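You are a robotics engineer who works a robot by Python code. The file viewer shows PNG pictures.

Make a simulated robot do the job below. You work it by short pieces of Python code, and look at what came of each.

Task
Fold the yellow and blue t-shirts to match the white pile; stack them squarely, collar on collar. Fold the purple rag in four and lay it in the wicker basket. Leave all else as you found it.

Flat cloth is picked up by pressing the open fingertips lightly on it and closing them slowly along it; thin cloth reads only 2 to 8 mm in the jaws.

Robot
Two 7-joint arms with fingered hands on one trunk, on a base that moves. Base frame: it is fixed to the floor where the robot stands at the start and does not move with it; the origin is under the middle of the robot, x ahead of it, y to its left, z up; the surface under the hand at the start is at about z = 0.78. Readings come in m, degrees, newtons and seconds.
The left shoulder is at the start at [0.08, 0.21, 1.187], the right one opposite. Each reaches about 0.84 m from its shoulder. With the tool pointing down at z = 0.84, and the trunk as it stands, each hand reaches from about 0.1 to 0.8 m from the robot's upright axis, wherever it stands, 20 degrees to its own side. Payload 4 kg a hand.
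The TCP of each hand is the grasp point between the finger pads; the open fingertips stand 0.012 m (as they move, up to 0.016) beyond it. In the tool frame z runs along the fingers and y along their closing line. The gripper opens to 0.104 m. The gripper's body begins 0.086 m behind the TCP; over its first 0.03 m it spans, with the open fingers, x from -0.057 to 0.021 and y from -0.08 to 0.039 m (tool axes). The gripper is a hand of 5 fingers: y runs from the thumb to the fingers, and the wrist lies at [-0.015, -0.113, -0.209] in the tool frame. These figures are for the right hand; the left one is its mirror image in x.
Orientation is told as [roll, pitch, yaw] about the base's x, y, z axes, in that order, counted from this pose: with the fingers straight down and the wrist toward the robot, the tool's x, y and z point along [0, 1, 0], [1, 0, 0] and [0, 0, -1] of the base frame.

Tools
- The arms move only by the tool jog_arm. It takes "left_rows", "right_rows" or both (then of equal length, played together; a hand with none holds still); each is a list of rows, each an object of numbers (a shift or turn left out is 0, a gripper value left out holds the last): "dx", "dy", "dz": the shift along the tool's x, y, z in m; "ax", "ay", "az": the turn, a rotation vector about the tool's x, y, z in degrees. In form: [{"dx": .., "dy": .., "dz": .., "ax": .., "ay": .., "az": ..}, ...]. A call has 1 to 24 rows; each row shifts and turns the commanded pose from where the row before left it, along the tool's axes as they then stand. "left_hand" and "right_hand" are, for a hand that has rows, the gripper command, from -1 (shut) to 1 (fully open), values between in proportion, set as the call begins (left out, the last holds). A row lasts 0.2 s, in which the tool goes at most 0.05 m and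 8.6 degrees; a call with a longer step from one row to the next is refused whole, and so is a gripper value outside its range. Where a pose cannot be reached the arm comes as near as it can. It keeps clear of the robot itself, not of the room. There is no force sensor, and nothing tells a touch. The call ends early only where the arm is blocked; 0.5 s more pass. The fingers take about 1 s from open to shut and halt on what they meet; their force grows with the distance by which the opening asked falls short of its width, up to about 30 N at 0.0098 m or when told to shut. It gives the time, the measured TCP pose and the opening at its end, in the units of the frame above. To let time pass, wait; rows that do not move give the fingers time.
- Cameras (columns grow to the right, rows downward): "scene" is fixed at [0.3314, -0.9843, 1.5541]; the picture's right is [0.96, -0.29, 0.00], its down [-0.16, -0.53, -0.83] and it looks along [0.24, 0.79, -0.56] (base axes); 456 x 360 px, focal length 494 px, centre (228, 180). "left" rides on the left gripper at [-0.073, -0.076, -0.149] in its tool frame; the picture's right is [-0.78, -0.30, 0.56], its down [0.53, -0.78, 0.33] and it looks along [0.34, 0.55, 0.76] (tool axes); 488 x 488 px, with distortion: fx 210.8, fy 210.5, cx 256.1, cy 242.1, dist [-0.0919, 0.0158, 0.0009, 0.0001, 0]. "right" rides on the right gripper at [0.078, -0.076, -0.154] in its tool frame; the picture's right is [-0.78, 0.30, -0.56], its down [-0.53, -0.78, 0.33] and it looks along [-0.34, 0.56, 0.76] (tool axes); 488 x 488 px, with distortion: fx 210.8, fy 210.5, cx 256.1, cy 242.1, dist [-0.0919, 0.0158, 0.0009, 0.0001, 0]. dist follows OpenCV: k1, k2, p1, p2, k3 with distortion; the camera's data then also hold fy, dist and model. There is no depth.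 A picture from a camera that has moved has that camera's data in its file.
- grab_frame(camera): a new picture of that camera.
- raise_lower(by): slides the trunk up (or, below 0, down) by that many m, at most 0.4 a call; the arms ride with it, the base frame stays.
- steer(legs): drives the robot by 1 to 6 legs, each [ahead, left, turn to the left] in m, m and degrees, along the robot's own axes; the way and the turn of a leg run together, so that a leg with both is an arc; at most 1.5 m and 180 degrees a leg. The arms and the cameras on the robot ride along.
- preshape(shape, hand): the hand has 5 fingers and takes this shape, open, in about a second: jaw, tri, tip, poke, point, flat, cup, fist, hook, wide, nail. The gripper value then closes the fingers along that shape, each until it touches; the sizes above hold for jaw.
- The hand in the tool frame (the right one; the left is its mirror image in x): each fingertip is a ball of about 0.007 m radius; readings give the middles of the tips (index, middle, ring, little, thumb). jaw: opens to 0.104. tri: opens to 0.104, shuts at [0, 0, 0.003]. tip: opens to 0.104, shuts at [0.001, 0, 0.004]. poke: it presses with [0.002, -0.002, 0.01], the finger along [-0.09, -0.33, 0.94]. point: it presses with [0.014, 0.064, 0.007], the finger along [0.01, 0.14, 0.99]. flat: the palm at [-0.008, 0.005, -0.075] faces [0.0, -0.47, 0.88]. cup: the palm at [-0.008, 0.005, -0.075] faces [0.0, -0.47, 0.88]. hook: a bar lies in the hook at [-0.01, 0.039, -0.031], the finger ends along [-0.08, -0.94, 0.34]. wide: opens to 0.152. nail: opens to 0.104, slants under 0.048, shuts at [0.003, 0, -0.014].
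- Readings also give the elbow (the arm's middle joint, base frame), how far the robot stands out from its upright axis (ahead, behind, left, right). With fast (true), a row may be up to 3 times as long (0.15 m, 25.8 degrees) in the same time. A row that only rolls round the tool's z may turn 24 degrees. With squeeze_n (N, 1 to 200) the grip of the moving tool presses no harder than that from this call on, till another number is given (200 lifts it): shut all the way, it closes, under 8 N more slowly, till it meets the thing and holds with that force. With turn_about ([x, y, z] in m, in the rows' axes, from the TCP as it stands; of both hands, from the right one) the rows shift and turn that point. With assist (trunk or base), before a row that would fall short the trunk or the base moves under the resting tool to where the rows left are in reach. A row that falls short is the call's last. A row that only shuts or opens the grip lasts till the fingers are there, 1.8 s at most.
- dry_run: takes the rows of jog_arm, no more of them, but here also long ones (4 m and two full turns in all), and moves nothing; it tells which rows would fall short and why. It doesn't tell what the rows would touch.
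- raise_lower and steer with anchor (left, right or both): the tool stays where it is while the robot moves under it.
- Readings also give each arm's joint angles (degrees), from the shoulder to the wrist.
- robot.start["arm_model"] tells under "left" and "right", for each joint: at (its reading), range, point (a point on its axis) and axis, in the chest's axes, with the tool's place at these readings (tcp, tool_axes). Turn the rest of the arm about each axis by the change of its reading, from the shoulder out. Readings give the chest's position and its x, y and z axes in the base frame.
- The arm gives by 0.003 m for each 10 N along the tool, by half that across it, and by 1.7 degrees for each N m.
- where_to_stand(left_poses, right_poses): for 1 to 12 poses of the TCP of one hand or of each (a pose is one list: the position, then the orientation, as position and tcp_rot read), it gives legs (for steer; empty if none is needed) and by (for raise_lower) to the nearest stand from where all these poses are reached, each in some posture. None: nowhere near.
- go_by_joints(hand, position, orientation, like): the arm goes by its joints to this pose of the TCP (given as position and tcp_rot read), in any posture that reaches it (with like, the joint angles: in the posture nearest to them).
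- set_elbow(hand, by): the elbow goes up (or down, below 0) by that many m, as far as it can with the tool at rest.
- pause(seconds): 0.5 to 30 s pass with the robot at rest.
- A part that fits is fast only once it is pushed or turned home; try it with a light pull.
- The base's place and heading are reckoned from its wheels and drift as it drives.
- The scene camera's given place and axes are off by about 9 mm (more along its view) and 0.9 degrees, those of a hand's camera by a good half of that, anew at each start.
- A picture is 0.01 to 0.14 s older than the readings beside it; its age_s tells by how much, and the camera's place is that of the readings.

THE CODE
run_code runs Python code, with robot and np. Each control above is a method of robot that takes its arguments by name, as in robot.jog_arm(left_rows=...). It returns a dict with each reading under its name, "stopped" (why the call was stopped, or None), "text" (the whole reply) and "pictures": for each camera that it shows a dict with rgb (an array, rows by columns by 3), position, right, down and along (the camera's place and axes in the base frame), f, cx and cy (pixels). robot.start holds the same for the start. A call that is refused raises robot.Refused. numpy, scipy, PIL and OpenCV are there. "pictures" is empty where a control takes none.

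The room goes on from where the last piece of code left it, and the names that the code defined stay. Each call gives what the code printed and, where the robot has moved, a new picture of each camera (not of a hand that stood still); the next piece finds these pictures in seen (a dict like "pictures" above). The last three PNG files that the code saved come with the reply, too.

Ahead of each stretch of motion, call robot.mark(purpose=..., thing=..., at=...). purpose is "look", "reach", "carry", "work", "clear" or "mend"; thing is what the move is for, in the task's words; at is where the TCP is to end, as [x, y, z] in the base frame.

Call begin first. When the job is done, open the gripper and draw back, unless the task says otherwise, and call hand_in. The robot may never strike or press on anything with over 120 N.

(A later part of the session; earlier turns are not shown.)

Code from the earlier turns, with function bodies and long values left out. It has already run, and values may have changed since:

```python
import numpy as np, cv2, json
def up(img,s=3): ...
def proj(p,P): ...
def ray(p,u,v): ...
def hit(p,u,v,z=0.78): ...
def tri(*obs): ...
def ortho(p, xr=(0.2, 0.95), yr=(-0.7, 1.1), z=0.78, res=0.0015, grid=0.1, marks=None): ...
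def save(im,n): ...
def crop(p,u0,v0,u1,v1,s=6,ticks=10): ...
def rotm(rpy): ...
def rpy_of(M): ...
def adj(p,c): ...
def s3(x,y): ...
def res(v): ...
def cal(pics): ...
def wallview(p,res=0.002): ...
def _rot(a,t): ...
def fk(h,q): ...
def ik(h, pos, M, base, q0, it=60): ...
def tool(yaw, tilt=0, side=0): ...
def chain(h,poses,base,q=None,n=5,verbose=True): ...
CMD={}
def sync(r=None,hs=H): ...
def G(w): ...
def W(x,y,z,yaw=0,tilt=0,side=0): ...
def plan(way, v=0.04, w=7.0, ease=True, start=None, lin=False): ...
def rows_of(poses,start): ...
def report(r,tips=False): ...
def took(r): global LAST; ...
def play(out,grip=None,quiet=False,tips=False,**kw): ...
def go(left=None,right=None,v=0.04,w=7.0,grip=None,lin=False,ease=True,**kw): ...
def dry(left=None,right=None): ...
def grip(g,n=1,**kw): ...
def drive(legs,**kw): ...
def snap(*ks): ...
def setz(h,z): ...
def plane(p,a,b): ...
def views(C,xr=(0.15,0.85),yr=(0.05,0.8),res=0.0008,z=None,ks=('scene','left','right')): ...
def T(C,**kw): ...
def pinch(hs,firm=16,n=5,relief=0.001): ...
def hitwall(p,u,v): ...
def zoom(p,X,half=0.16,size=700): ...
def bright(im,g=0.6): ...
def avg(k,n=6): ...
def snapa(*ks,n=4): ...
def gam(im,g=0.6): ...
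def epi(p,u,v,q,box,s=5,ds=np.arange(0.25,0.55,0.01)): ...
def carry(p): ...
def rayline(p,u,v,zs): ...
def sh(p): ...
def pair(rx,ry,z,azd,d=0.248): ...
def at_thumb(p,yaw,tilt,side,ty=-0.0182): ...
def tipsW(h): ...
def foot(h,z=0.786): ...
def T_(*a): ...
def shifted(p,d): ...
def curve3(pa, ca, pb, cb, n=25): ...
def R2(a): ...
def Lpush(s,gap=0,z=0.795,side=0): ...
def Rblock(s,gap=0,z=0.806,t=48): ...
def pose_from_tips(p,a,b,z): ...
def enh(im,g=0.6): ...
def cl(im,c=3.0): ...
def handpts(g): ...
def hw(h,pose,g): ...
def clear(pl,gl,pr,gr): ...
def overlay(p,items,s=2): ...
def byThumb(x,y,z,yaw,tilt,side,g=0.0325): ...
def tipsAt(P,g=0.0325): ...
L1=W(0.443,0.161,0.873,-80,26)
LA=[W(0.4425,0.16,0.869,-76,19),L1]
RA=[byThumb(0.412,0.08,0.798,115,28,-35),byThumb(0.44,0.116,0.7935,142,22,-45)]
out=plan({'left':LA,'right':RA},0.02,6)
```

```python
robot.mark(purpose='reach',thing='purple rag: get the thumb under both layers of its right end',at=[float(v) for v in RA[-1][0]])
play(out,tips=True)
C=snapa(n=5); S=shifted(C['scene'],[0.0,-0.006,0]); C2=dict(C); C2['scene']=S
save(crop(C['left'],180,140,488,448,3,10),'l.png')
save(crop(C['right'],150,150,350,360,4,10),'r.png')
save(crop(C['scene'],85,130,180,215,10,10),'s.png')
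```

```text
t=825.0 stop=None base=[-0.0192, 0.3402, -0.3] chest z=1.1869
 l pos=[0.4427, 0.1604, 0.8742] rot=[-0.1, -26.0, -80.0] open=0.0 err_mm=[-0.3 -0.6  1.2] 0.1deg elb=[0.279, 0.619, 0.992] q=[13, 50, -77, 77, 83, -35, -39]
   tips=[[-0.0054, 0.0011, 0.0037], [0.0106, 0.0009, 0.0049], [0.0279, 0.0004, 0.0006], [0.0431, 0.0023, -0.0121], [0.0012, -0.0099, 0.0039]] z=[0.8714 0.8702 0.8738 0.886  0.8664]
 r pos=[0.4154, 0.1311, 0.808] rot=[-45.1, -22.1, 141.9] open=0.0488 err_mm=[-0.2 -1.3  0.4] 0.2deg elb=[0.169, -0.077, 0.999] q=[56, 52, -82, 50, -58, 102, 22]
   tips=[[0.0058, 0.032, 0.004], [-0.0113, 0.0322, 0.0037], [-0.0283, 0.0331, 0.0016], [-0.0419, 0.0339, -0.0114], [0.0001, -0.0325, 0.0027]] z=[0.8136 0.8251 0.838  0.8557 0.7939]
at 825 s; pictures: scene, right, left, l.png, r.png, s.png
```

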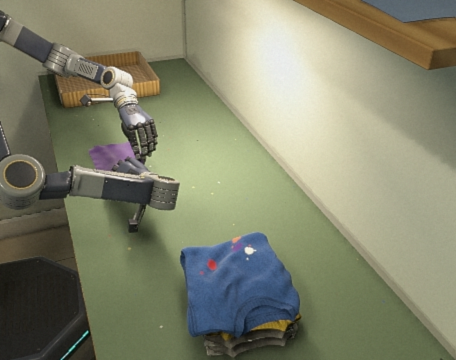

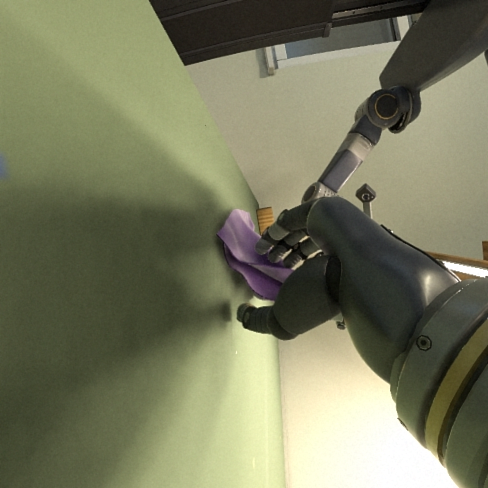

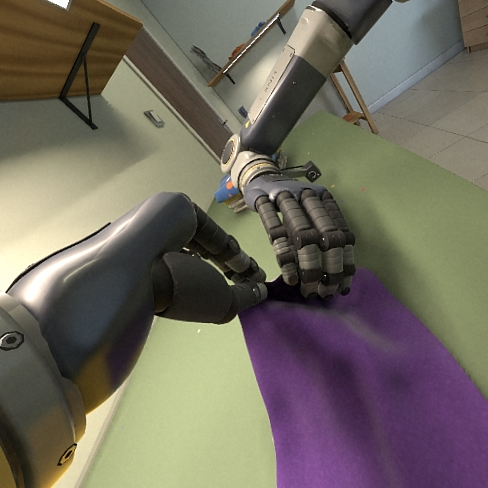

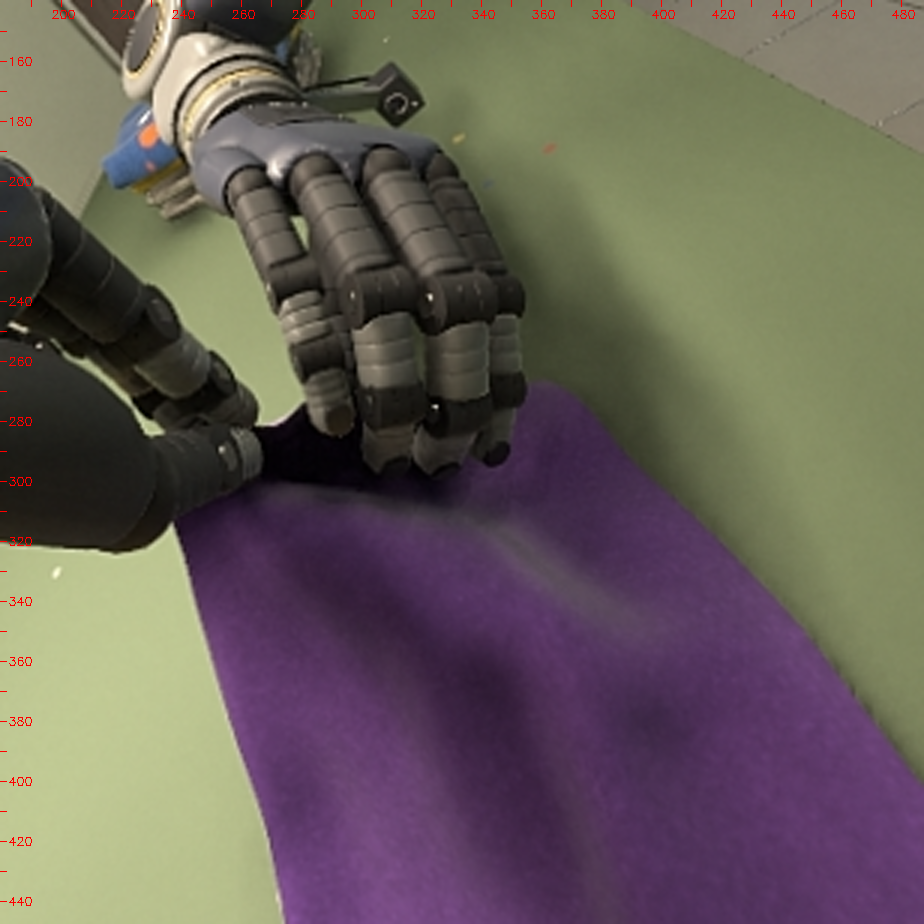

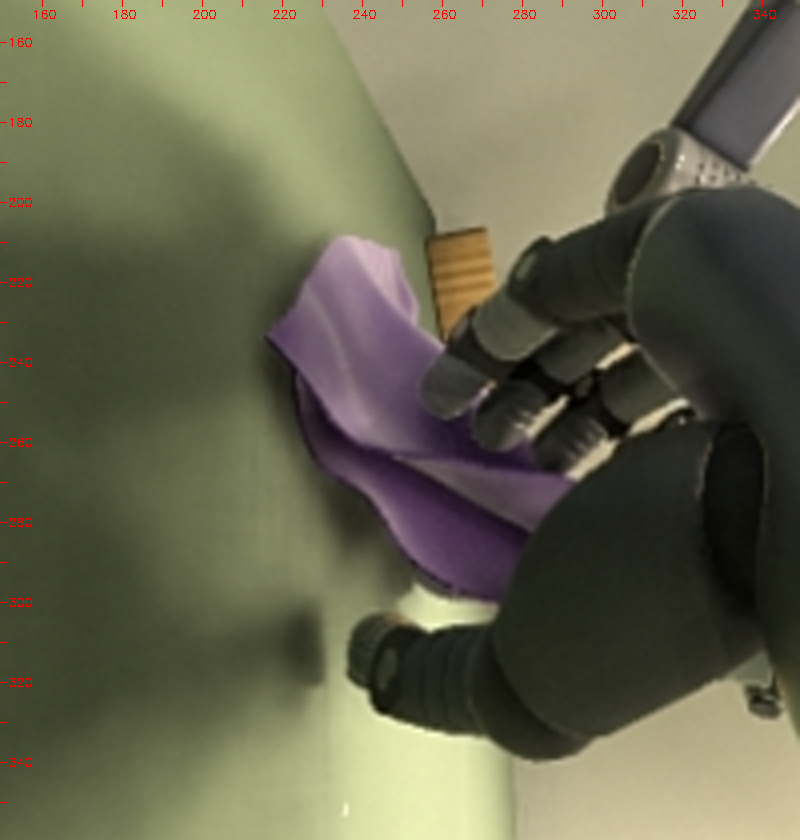

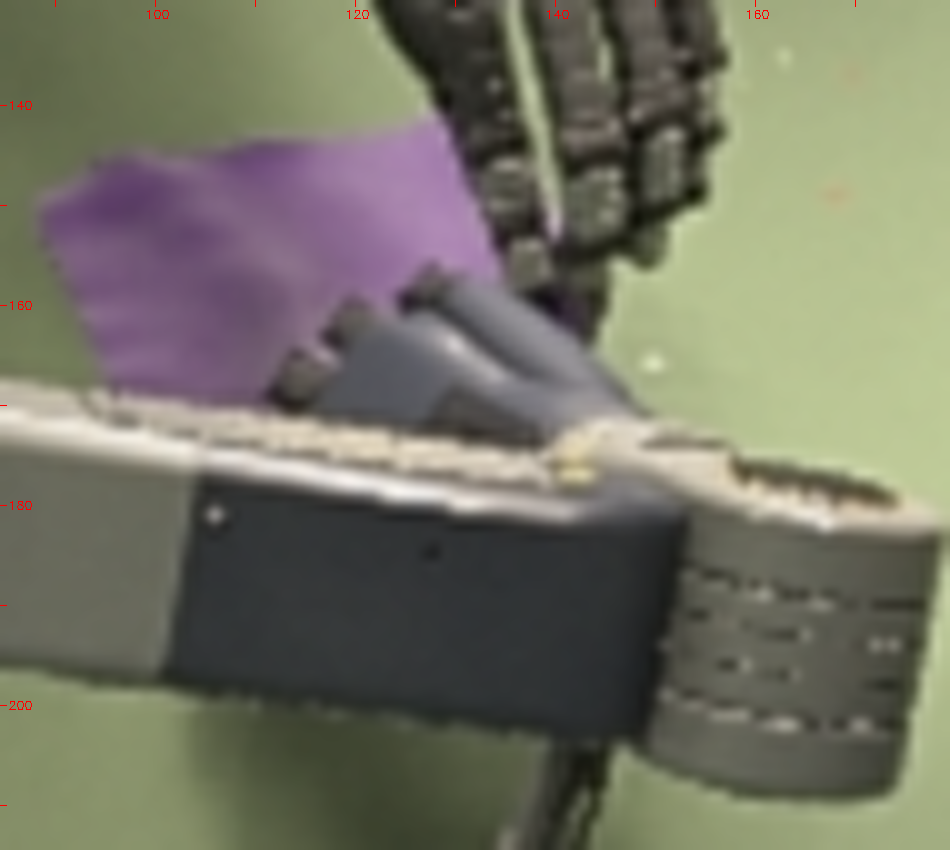

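```python
def hity(p,u,v,y):
    a=hit(p,u,v,p['position'][2]-0.01); o=np.array(p['position']); d=a-o
    if d[1]<0: d=-d
    return o+d*(y-o[1])/d[1]
print(C['right']['position'])
print('A',T(C,l=(358,267),r=(216,234)),hit(C['right'],216,234,0.783))
for uv in [(224,243),(226,260),(232,268),(245,279),(252,292),(262,298),(274,300)]:
    print('bottom',uv,[hity(C['right'],*uv,y).round(3).tolist() for y in (0.13,0.145,0.16)])
for uv in [(226,246),(238,260),(250,263),(270,266),(293,268)]:
    print('top',uv,[hity(C['right'],*uv,y).round(3).tolist() for y in (0.115,0.13,0.145)])
for x,y in [(0.44,0.165),(0.43,0.16),(0.42,0.16),(0.41,0.155),(0.40,0.15)]:
    print((x,y),proj(C['right'],np.array([x,y,0.7905])).round(0))
```

```text
[ 0.3880359  -0.05658965  0.82829944]
A (array([0.374 , 0.1094, 0.7846]), [0.0006, 0.0006]) [0.37404498 0.11581973 0.783     ]
bottom (224, 243) [[0.382, 0.13, 0.785], [0.382, 0.145, 0.782], [0.381, 0.16, 0.778]]
bottom (226, 260) [[0.398, 0.13, 0.785], [0.398, 0.145, 0.781], [0.399, 0.16, 0.778]]
bottom (232, 268) [[0.405, 0.13, 0.789], [0.407, 0.145, 0.786], [0.408, 0.16, 0.783]]
bottom (245, 279) [[0.417, 0.13, 0.799], [0.419, 0.145, 0.797], [0.422, 0.16, 0.794]]
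bottom (252, 292) [[0.429, 0.13, 0.803], [0.433, 0.145, 0.801], [0.436, 0.16, 0.799]]
bottom (262, 298) [[0.436, 0.13, 0.811], [0.44, 0.145, 0.81], [0.444, 0.16, 0.809]]
bottom (274, 300) [[0.439, 0.13, 0.822], [0.443, 0.145, 0.821], [0.448, 0.16, 0.821]]
top (226, 246) [[0.385, 0.115, 0.79], [0.385, 0.13, 0.787], [0.385, 0.145, 0.783]]
top (238, 260) [[0.398, 0.115, 0.798], [0.399, 0.13, 0.795], [0.4, 0.145, 0.793]]
top (250, 263) [[0.402, 0.115, 0.807], [0.403, 0.13, 0.806], [0.405, 0.145, 0.804]]
top (270, 266) [[0.407, 0.115, 0.823], [0.409, 0.13, 0.823], [0.41, 0.145, 0.822]]
top (293, 268) [[0.412, 0.115, 0.841], [0.414, 0.13, 0.843], [0.416, 0.145, 0.844]]
(0.44, 0.165) [245. 296.]
(0.43, 0.16) [243. 287.]
(0.42, 0.16) [241. 278.]
(0.41, 0.155) [239. 269.]
(0.4, 0.15) [237. 260.]
at 825 s; pictures: none, as the robot has not moved
```

```python
RA=[byThumb(0.44,0.145,0.7905,142,22,-45),byThumb(0.433,0.168,0.7905,142,22,-44),byThumb(0.413,0.166,0.7905,135,23,-38)]
out=plan({'left':[L1]*3,'right':RA},0.009,4)
print([clear(a,0.006,b,0.0325)[0] for a,b in zip(out['left'],out['right'])],min(clear(a,0.006,b,0.0325)[-1][0][1] for a,b in zip(out['left'],out['right'])))
dry(None,RA)
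robot.mark(purpose='reach',thing='purple rag: get the thumb under both layers of its right end',at=[float(v) for v in RA[-1][0]])
play({'right':out['right']},tips=True)
C=snapa(n=5); S=shifted(C['scene'],[0.0,-0.006,0]); C2=dict(C); C2['scene']=S
save(crop(C['left'],180,180,488,448,3,10),'l.png')
save(crop(C['right'],170,190,330,360,5,10),'r.png')
```

```text
[0.011, 0.013, 0.016, 0.013, 0.011, 0.011, 0.013, 0.018, 0.022] 0.781
every row is in reach
right fingertips at the last pose, as now bent (base frame): [[0.367, 0.206, 0.812], [0.379, 0.212, 0.821], [0.39, 0.217, 0.834], [0.397, 0.215, 0.851], [0.413, 0.165, 0.791]]
t=827.1 stop=None base=[-0.0192, 0.3402, -0.3] chest z=1.1868
 l pos=[0.4431, 0.1609, 0.8743] rot=[-0.1, -26.0, -80.0] open=0.0 err_mm=[ 0.1 -0.1  1.3] 0.1deg elb=[0.279, 0.619, 0.992] q=[13, 50, -77, 77, 83, -35, -39]
   tips=[[-0.0054, 0.0011, 0.0037], [0.0106, 0.0009, 0.0049], [0.0279, 0.0004, 0.0006], [0.0431, 0.0023, -0.0121], [0.0012, -0.0099, 0.0039]] z=[0.8715 0.8703 0.8739 0.8861 0.8665]
 r pos=[0.3914, 0.1842, 0.8054] rot=[-37.9, -22.9, 134.6] open=0.0488 err_mm=[ 0.2 -1.   0. ] 0.4deg elb=[0.137, -0.075, 0.982] q=[63, 47, -88, 67, -62, 90, 38]
   tips=[[0.0058, 0.032, 0.004], [-0.0113, 0.0322, 0.0037], [-0.0283, 0.0331, 0.0016], [-0.0419, 0.0339, -0.0114], [0.0001, -0.0325, 0.0027]] z=[0.8117 0.8216 0.8331 0.8506 0.7907]
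at 827 s; pictures: scene, right, l.png, r.png
```

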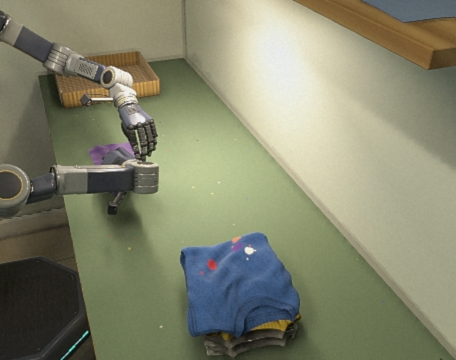

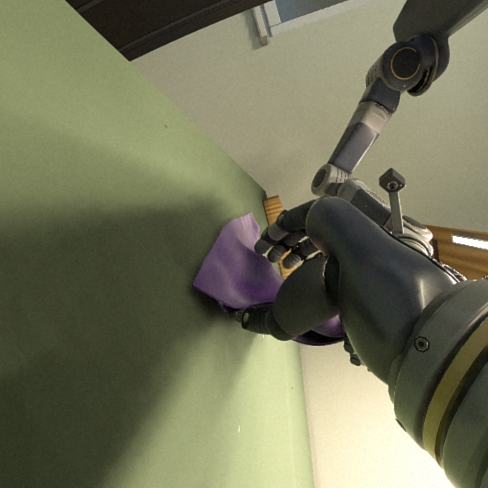

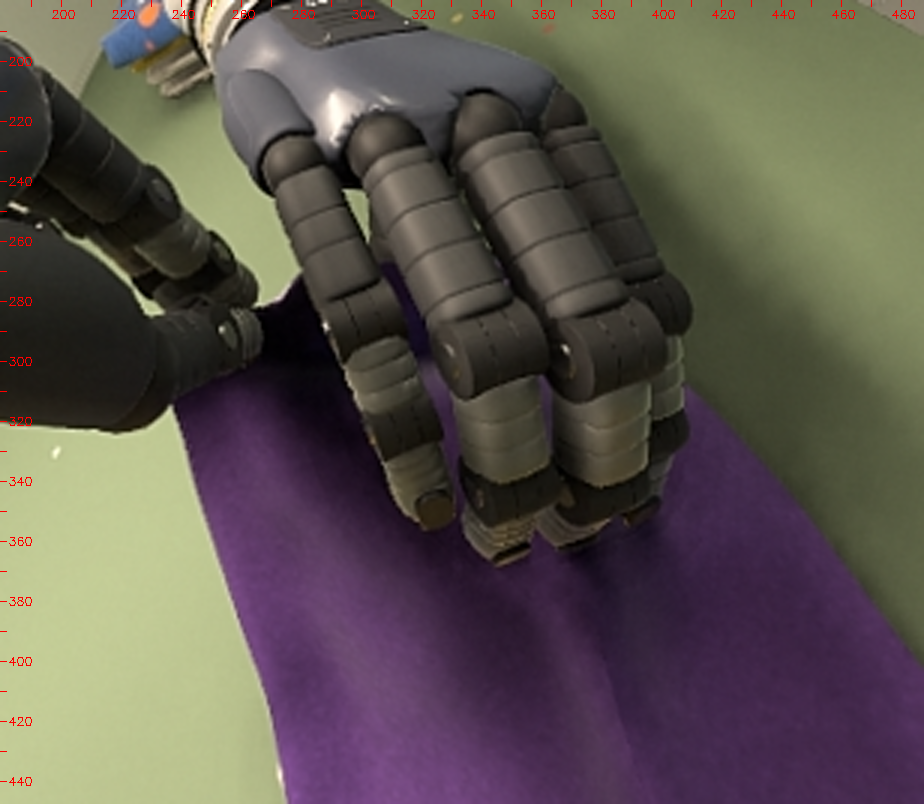

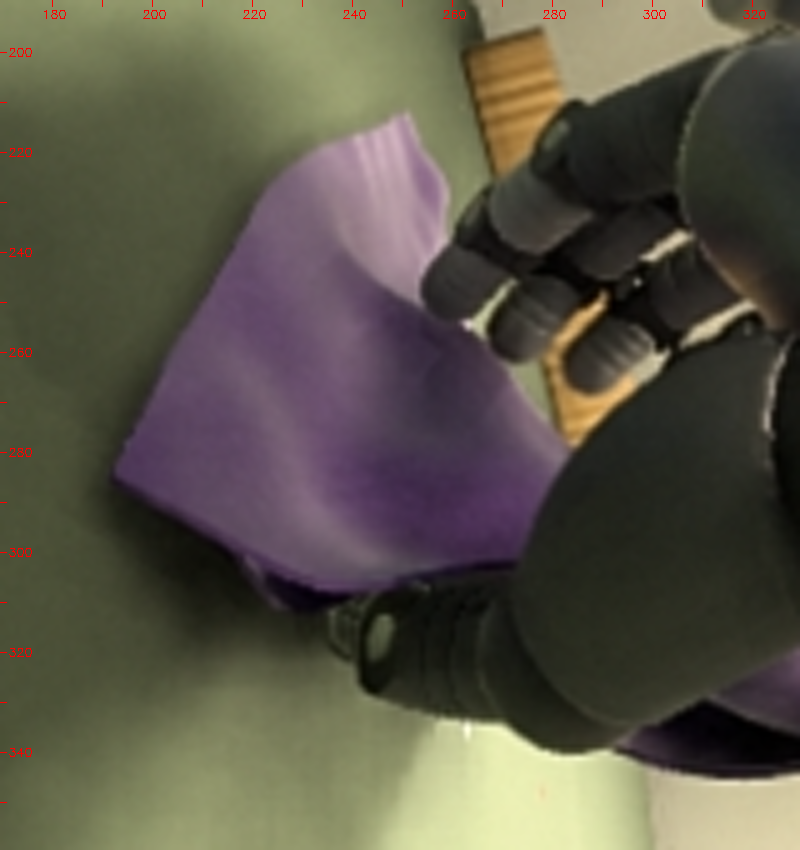

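```python
C=snapa('right','left',n=16)
def gain(im,k=2.5,g=0.8): return (np.clip((im.astype(float)/255*k),0,1)**g*255).astype(np.uint8)
save(gain(crop(C['right'],185,270,285,345,9,10),2.8),'r.png')
save(gain(crop(C['right'],260,290,370,370,7,10),2.0),'r2.png')
print(C['right']['position'])
for uv in [(216,301),(222,307),(228,311),(236,310)]:
    print('bottom',uv,[hity(C['right'],*uv,y).round(3).tolist() for y in (0.135,0.15,0.165)])
print('A',hit(C['right'],192,284,0.783),hit(C['right'],192,284,0.787))
for uv in [(215,299),(235,308),(255,305),(275,302)]:
    print('top',uv,[hity(C['right'],*uv,y).round(3).tolist() for y in (0.115,0.13,0.145)])
```

```text
[0.35177522 0.00124587 0.84356671]
bottom (216, 301) [[0.392, 0.135, 0.785], [0.397, 0.15, 0.779], [0.401, 0.165, 0.772]]
bottom (222, 307) [[0.397, 0.135, 0.788], [0.402, 0.15, 0.782], [0.407, 0.165, 0.776]]
bottom (228, 311) [[0.401, 0.135, 0.792], [0.406, 0.15, 0.786], [0.412, 0.165, 0.78]]
bottom (236, 310) [[0.401, 0.135, 0.797], [0.407, 0.15, 0.792], [0.412, 0.165, 0.787]]
A [0.37299241 0.11378723 0.783     ] [0.37159117 0.10635468 0.787     ]
top (215, 299) [[0.385, 0.115, 0.794], [0.389, 0.13, 0.787], [0.394, 0.145, 0.781]]
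top (235, 308) [[0.392, 0.115, 0.804], [0.398, 0.13, 0.799], [0.403, 0.145, 0.794]]
top (255, 305) [[0.393, 0.115, 0.816], [0.398, 0.13, 0.812], [0.404, 0.145, 0.809]]
top (275, 302) [[0.394, 0.115, 0.827], [0.399, 0.13, 0.825], [0.405, 0.145, 0.823]]
at 827 s; pictures: r.png, r2.png
```

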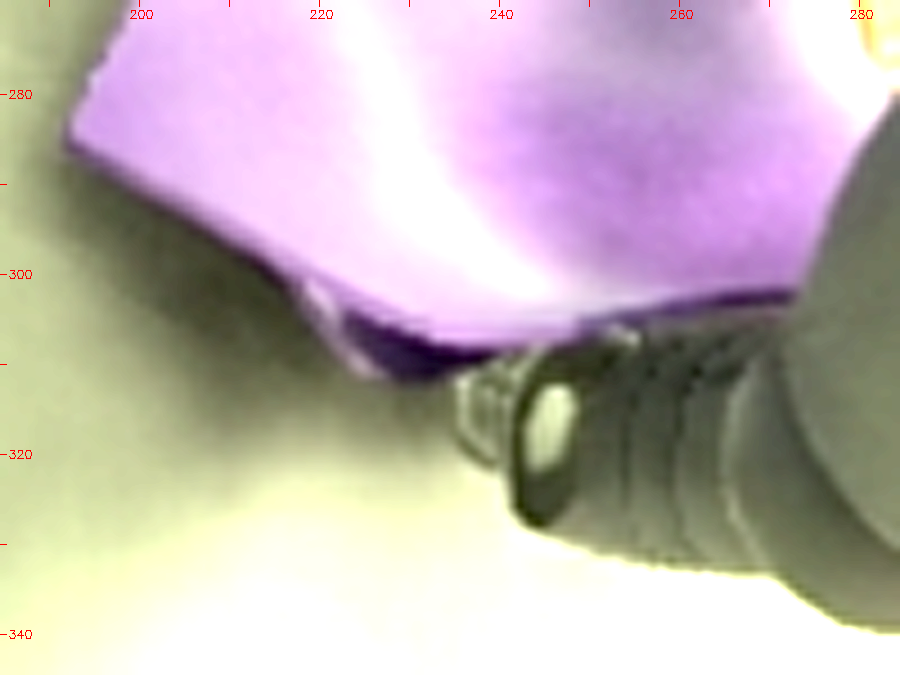

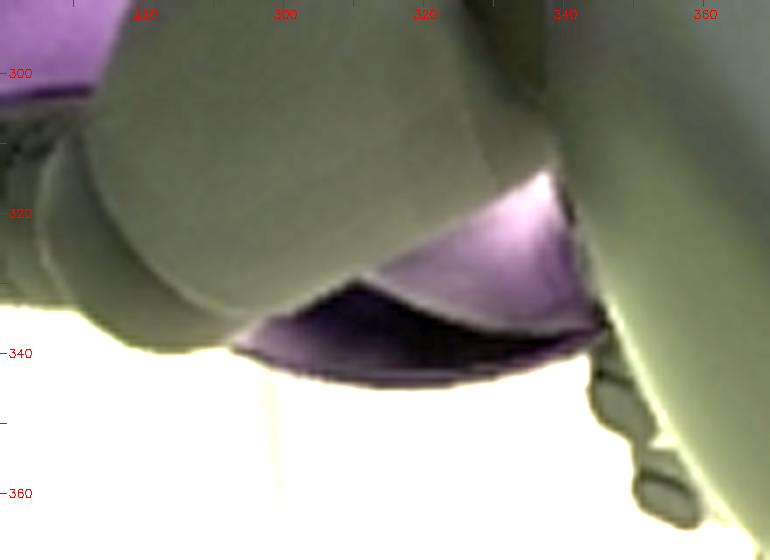

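```python
PR=byThumb(0.403,0.163,0.791,126,28,-32); print(PR[0],clear(L1,0.006,PR,0.0325))
robot.mark(purpose='reach',thing='purple rag: pinch both layers at the open corner',at=[float(v) for v in PR[0]])
go(None,[PR],v=0.008,w=4,quiet=True)
play({'right':[PR]*7},{'right':0},squeeze_n=7.5,tips=True)
C=snapa(n=8)
save(crop(C['left'],180,180,488,448,3,10),'l.png')
save(gain(crop(C['right'],170,190,380,380,4,10),1.6),'r.png')
```

```text
[0.38554895 0.18431466 0.80850417] (0.02, 'Lcap', 2, 'Rcap', 15, 'R low', [(16, 0.782), (17, 0.795), (18, 0.808)])
t=830.9 stop=None base=[-0.0192, 0.3402, -0.3] chest z=1.1868
 l pos=[0.4431, 0.1609, 0.8743] rot=[0.0, -26.0, -80.0] open=0.0 err_mm=[ 0.1 -0.1  1.3] 0.0deg elb=[0.279, 0.619, 0.992] q=[13, 50, -77, 77, 83, -35, -39]
   tips=[[-0.0054, 0.0011, 0.0037], [0.0106, 0.0009, 0.0049], [0.0279, 0.0004, 0.0006], [0.0431, 0.0023, -0.0121], [0.0012, -0.0099, 0.0039]] z=[0.8715 0.8703 0.8739 0.8862 0.8665]
 r pos=[0.3855, 0.1833, 0.8082] rot=[-32.3, -28.1, 125.9] open=0.0 err_mm=[-0.  -1.  -0.3] 0.4deg elb=[0.122, -0.076, 0.977] q=[67, 46, -89, 69, -61, 88, 46]
   tips=[[0.0072, 0.0026, 0.0039], [-0.0112, 0.0027, 0.0051], [-0.0274, -0.0001, -0.0006], [-0.0414, 0.0016, -0.0114], [-0.0006, -0.0124, 0.004]] z=[0.8031 0.8109 0.8215 0.837  0.7997]
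at 831 s; pictures: scene, right, l.png, r.png
```

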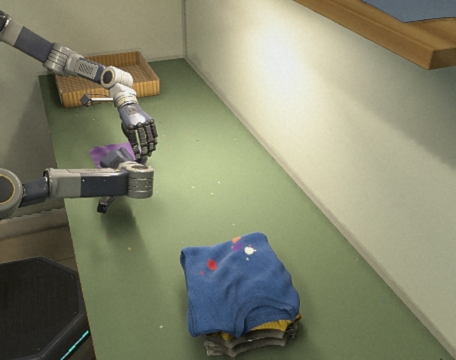

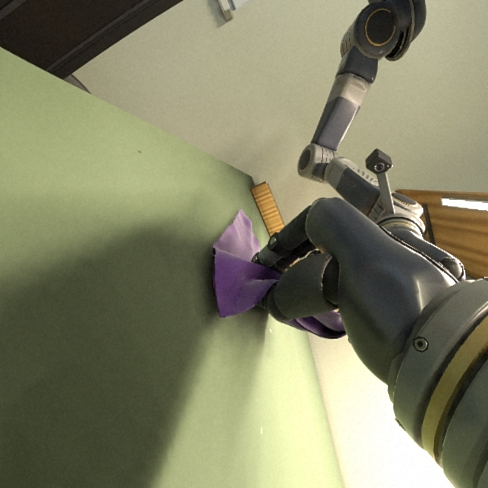

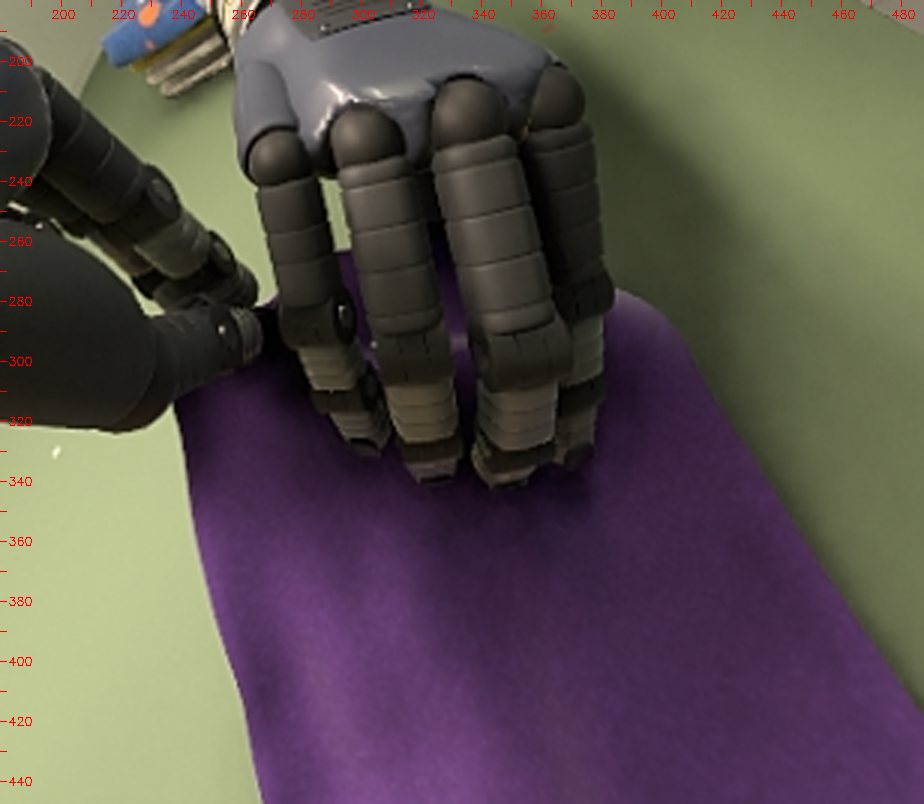

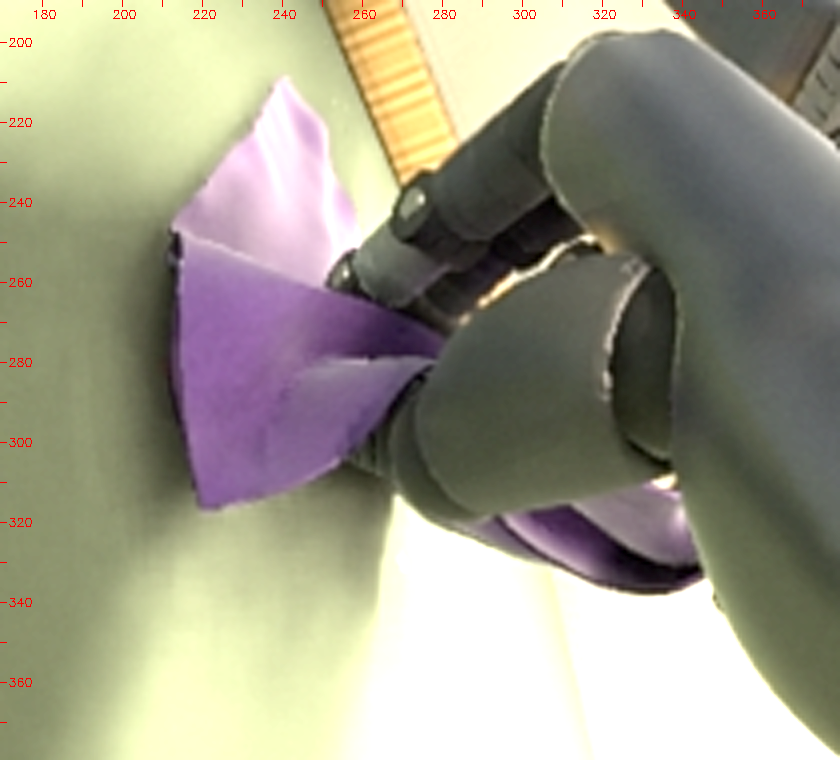

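```python
LF=[W(0.446,0.195,0.884,-84,24),W(0.449,0.25,0.893,-92,22),W(0.451,0.29,0.872,-100,22),W(0.452,0.322,0.842,-106,22)]
RF=[W(0.368,0.203,0.842,104,18,-24),W(0.365,0.253,0.858,94,4,-20),W(0.366,0.288,0.84,90,-9,-16),W(0.367,0.308,0.821,90,-16,-12)]
for a,b in zip(LF,RF): print(np.linalg.norm(a[0]-b[0]).round(3),clear(a,0.006,b,0.0075))
out=plan({'left':LF,'right':RF},0.016,5)
print([clear(a,0.006,b,0.0075)[0] for a,b in zip(out['left'],out['right'])])
print([float(np.linalg.norm(a[0]-b[0]).round(3)) for a,b in zip(out['left'],out['right'])])
dry(LF+[W(0.453,0.36,0.808,-112,20)],RF+[W(0.367,0.33,0.805,90,-18,-8)])
chain('right',[(0.3855,0.184,0.8085,126,28,-32),(0.368,0.203,0.842,104,18,-24),(0.365,0.253,0.858,94,4,-20),(0.366,0.288,0.84,90,-9,-16),(0.367,0.33,0.805,90,-18,-8),(0.367,0.41,0.805,90,-10,-8)],(-0.019,0.34,-0.3,1.187),[67, 46, -89, 69, -61, 88, 46])
chain('left',[(0.443,0.161,0.873,-80,26,0),(0.449,0.25,0.893,-92,22,0),(0.452,0.322,0.842,-106,22,0),(0.453,0.36,0.808,-112,20,0),(0.453,0.42,0.808,-112,10,0)],(-0.019,0.34,-0.3,1.187),[13, 50, -77, 77, 83, -35, -39])
```

```text
0.089 (0.029, 'Lcap', 16, 'Rcap', 12, 'R low', [(16, 0.828), (0, 0.831), (4, 0.837)])
0.091 (0.03, 'Lcap', 0, 'Rcap', 12, 'R low', [(0, 0.845), (16, 0.846), (4, 0.851)])
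0.091 (0.027, 'Lcap', 0, 'Rcap', 12, 'R low', [(0, 0.825), (16, 0.829), (4, 0.83)])
0.089 (0.022, 'Lcap', 0, 'Rcap', 12, 'R low', [(0, 0.806), (4, 0.809), (1, 0.811)])
[0.022, 0.024, 0.026, 0.028, 0.029, 0.029, 0.03, 0.03, 0.03, 0.029, 0.028, 0.027, 0.025, 0.023, 0.022]
[0.089, 0.088, 0.088, 0.089, 0.089, 0.089, 0.09, 0.091, 0.091, 0.091, 0.091, 0.091, 0.09, 0.089, 0.089]
every row is in reach
left fingertips at the last pose, as now bent (base frame): [[0.447, 0.359, 0.806], [0.461, 0.354, 0.805], [0.479, 0.349, 0.809], [0.493, 0.346, 0.821], [0.457, 0.367, 0.802]]
right fingertips at the last pose, as now bent (base frame): [[0.361, 0.331, 0.8], [0.379, 0.331, 0.801], [0.395, 0.33, 0.809], [0.407, 0.336, 0.822], [0.368, 0.317, 0.805]]
r [  0.39   0.18   0.81 126.    28.   -32.  ] err 0.000 [ 67.  46. -90.  69. -61.  88.  47.] elb [ 0.13 -0.08  0.98] wr [ 0.42 -0.03  0.92]
r [  0.37   0.2    0.84 104.    18.   -24.  ] err 0.000 [  85.   47. -101.  100.  -78.   66.   78.] elb [ 0.06 -0.09  0.98] wr [0.34 0.02 0.99]
r [  0.36   0.25   0.86  94.     4.   -20.  ] err 0.000 [  71.   52. -103.  115. -108.   56.  121.] elb [ 0.12 -0.1   1.01] wr [0.32 0.12 1.05]
r [  0.37   0.29   0.84  90.    -9.   -16.  ] err 0.000 [  49.   53.  -98.  113. -126.   66.  147.] elb [ 0.21 -0.06  1.01] wr [0.32 0.21 1.06]
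r [  0.37   0.33   0.8   90.   -18.    -8.  ] err 0.000 [  27.   53.  -92.   98. -126.   73.  156.] elb [0.27 0.   1.01] wr [0.35 0.29 1.04]
r [  0.37   0.41   0.8   90.   -10.    -8.  ] err 0.000 [  16.   51.  -87.   92. -127.   66.  159.] elb [0.28 0.04 1.  ] wr [0.35 0.33 1.03]
l [  0.44   0.16   0.87 -80.    26.     0.  ] err 0.000 [ 13.  50. -77.  77.  83. -35. -39.] elb [0.28 0.62 0.99] wr [0.42 0.35 1.01]
l [  0.45   0.25   0.89 -92.    22.     0.  ] err 0.000 [ 23.  54. -74.  77.  99. -56. -58.] elb [0.28 0.66 1.01] wr [0.47 0.43 1.04]
l [   0.45    0.32    0.84 -106.     22.      0.  ] err 0.000 [ 25.  53. -72.  62. 108. -74. -85.] elb [0.27 0.67 1.  ] wr [0.52 0.49 0.99]
l [   0.45    0.36    0.81 -112.     20.      0.  ] err 0.000 [ 25.  53. -73.  53. 109. -81. -96.] elb [0.27 0.67 1.  ] wr [0.53 0.52 0.97]
l [   0.45    0.42    0.81 -112.     10.      0.  ] err 0.000 [ 33.  56. -78.  61. 102. -82. -92.] elb [0.26 0.7  1.02] wr [0.52 0.55 0.99]
at 831 s; pictures: scene
```

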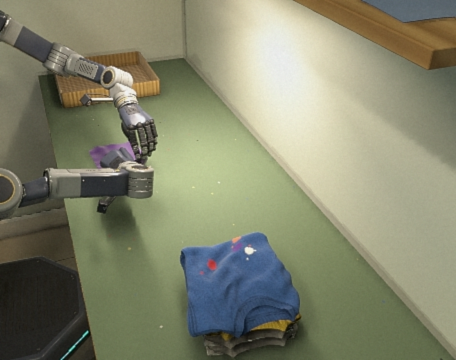

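```python
robot.mark(purpose='work',thing='purple rag: second fold, right end onto left end',at=[0.365,0.253,0.858])
go(LF[:2],RF[:2],v=0.015,w=5,grip={'right':0},squeeze_n=13,tips=True)
C=snapa(n=6); S=shifted(C['scene'],[0.0,-0.006,0]); C2=dict(C); C2['scene']=S
save(crop(C['left'],180,180,488,488,3,10),'l.png')
save(gain(crop(C['right'],150,170,400,420,3,10),1.3),'r.png')
save(crop(C['scene'],80,115,175,200,10,10),'s.png')
```

```text
t=833.5 stop=None base=[-0.0192, 0.3402, -0.3] chest z=1.1873
 l pos=[0.4475, 0.2496, 0.8946] rot=[-0.1, -22.3, -91.7] open=0.0 err_mm=[-1.5 -0.4  1.6] 0.4deg elb=[0.272, 0.66, 1.005] q=[23, 54, -73, 77, 98, -56, -58]
   tips=[[-0.0054, 0.0011, 0.0037], [0.0101, 0.0021, 0.0051], [0.0274, -0.0002, 0.0003], [0.0431, 0.0023, -0.0121], [0.0001, -0.0097, 0.0038]] z=[0.8916 0.8907 0.8942 0.9066 0.8874]
 r pos=[0.3662, 0.2529, 0.8587] rot=[-20.3, -4.1, 93.8] open=0.0 err_mm=[ 1.2 -0.1  0.7] 0.4deg elb=[0.116, -0.098, 1.0] q=[71, 51, -101, 115, -108, 57, 120]
   tips=[[0.0059, 0.0017, 0.0044], [-0.0112, 0.0027, 0.0051], [-0.0279, 0.0018, 0.002], [-0.0414, 0.0016, -0.0114], [-0.0018, -0.0121, 0.0044]] z=[0.8527 0.858  0.8666 0.8838 0.8543]
at 834 s; pictures: scene, right, left, l.png, r.png, s.png
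```

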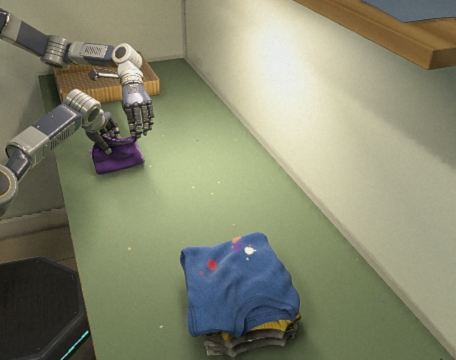

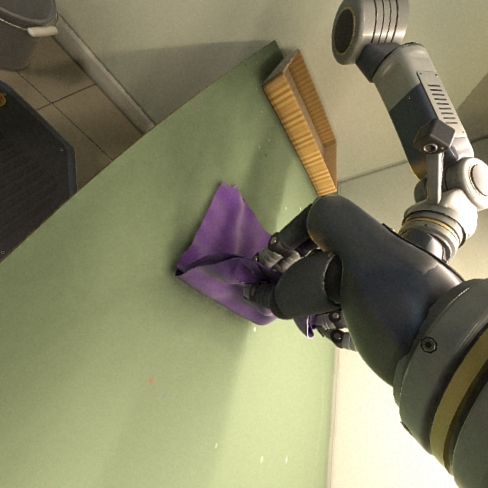

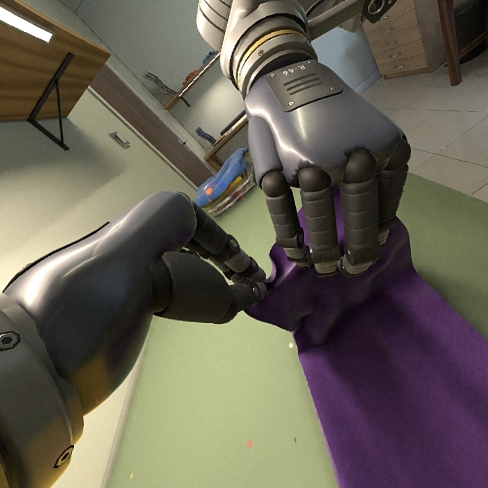

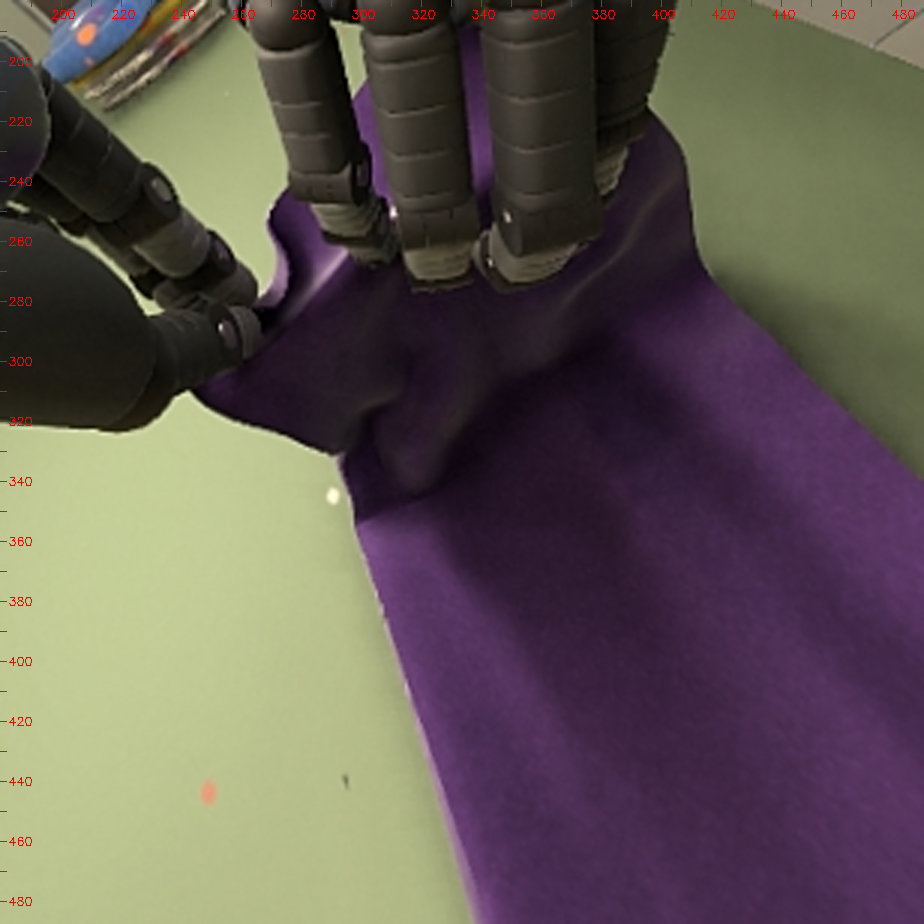

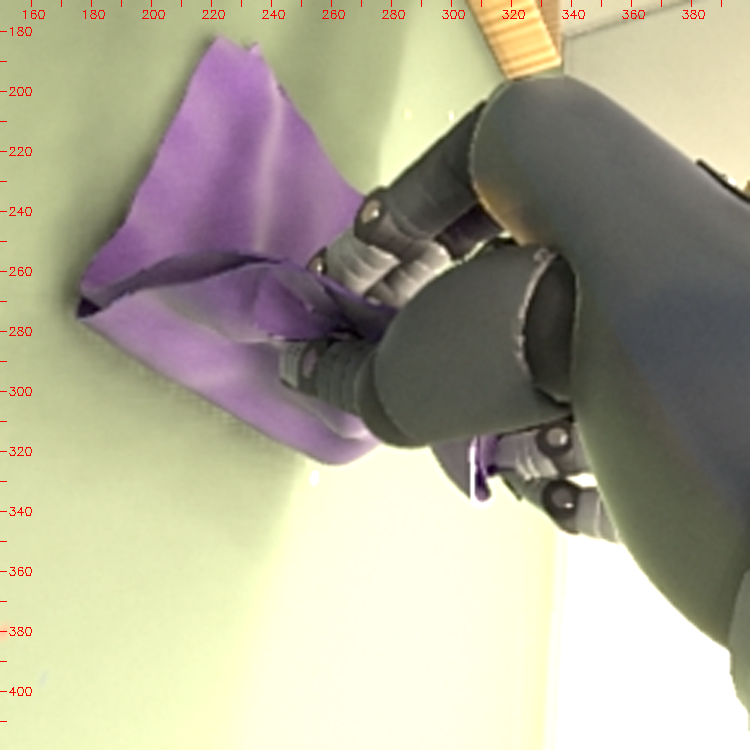

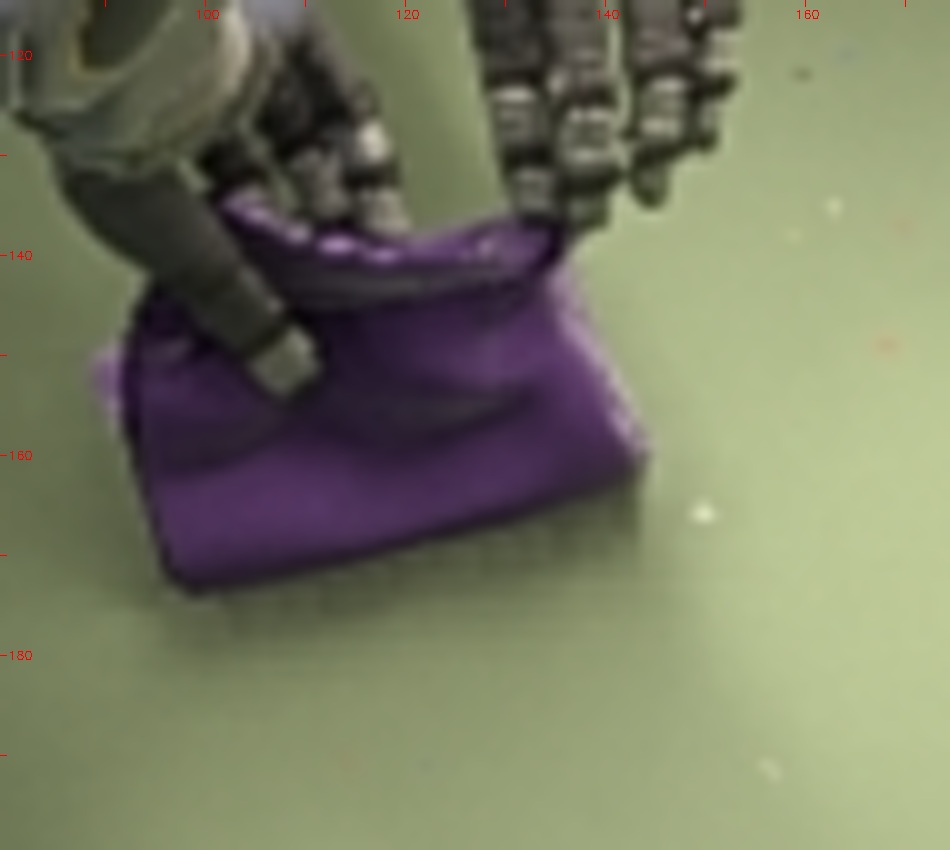

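```python
print('bulge',T(C2,r=(175,275),s=(97,173)),T(C2,r=(260,324),s=(144,161.5)))
print('D',hit(C['right'],222,182,0.785),'C',hit(C['right'],235,184,0.787))
robot.mark(purpose='work',thing='purple rag: second fold, right end onto left end',at=[0.371,0.295,0.838])
go([W(0.451,0.297,0.869,-100,22)],[W(0.371,0.295,0.838,90,-9,-17)],v=0.013,w=5,tips=True)
C=snapa(n=6); S=shifted(C['scene'],[0.0,-0.006,0]); C2=dict(C); C2['scene']=S
save(gain(crop(C['left'],180,180,488,488,3,10),1.4),'l.png')
save(gain(crop(C['right'],130,170,380,420,3,10),1.3),'r.png')
save(gain(crop(C['scene'],80,115,175,200,10,10),1.3),'s.png')
```

```text
bulge (array([0.331 , 0.2352, 0.7916]), [0.0033, 0.0033]) (array([0.4654, 0.2497, 0.8005]), [0.0035, 0.0035])
D [0.32319395 0.38608044 0.785     ] C [0.34067645 0.40532736 0.787     ]
t=835.9 stop=None base=[-0.0192, 0.3402, -0.3] chest z=1.1875
 l pos=[0.4504, 0.2973, 0.8705] rot=[-0.3, -22.1, -99.7] open=0.0 err_mm=[-0.6  0.3  1.5] 0.3deg elb=[0.265, 0.669, 1.002] q=[26, 53, -72, 70, 105, -68, -74]
   tips=[[-0.0054, 0.0011, 0.0037], [0.0101, 0.0021, 0.0051], [0.0274, -0.0002, 0.0003], [0.0431, 0.0023, -0.0121], [0.0001, -0.0097, 0.0038]] z=[0.8675 0.8665 0.87   0.8824 0.8633]
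 r pos=[0.372, 0.2951, 0.8389] rot=[-17.2, 8.7, 89.7] open=0.0 err_mm=[1.  0.1 0.9] 0.4deg elb=[0.201, -0.055, 0.999] q=[47, 51, -96, 112, -129, 67, 146]
   tips=[[0.0059, 0.0017, 0.0044], [-0.0112, 0.0027, 0.0051], [-0.0279, 0.0018, 0.002], [-0.0414, 0.0016, -0.0114], [-0.0018, -0.0121, 0.0044]] z=[0.8328 0.8369 0.8449 0.8615 0.8371]
at 846 s; pictures: scene, right, left, l.png, r.png, s.png
```

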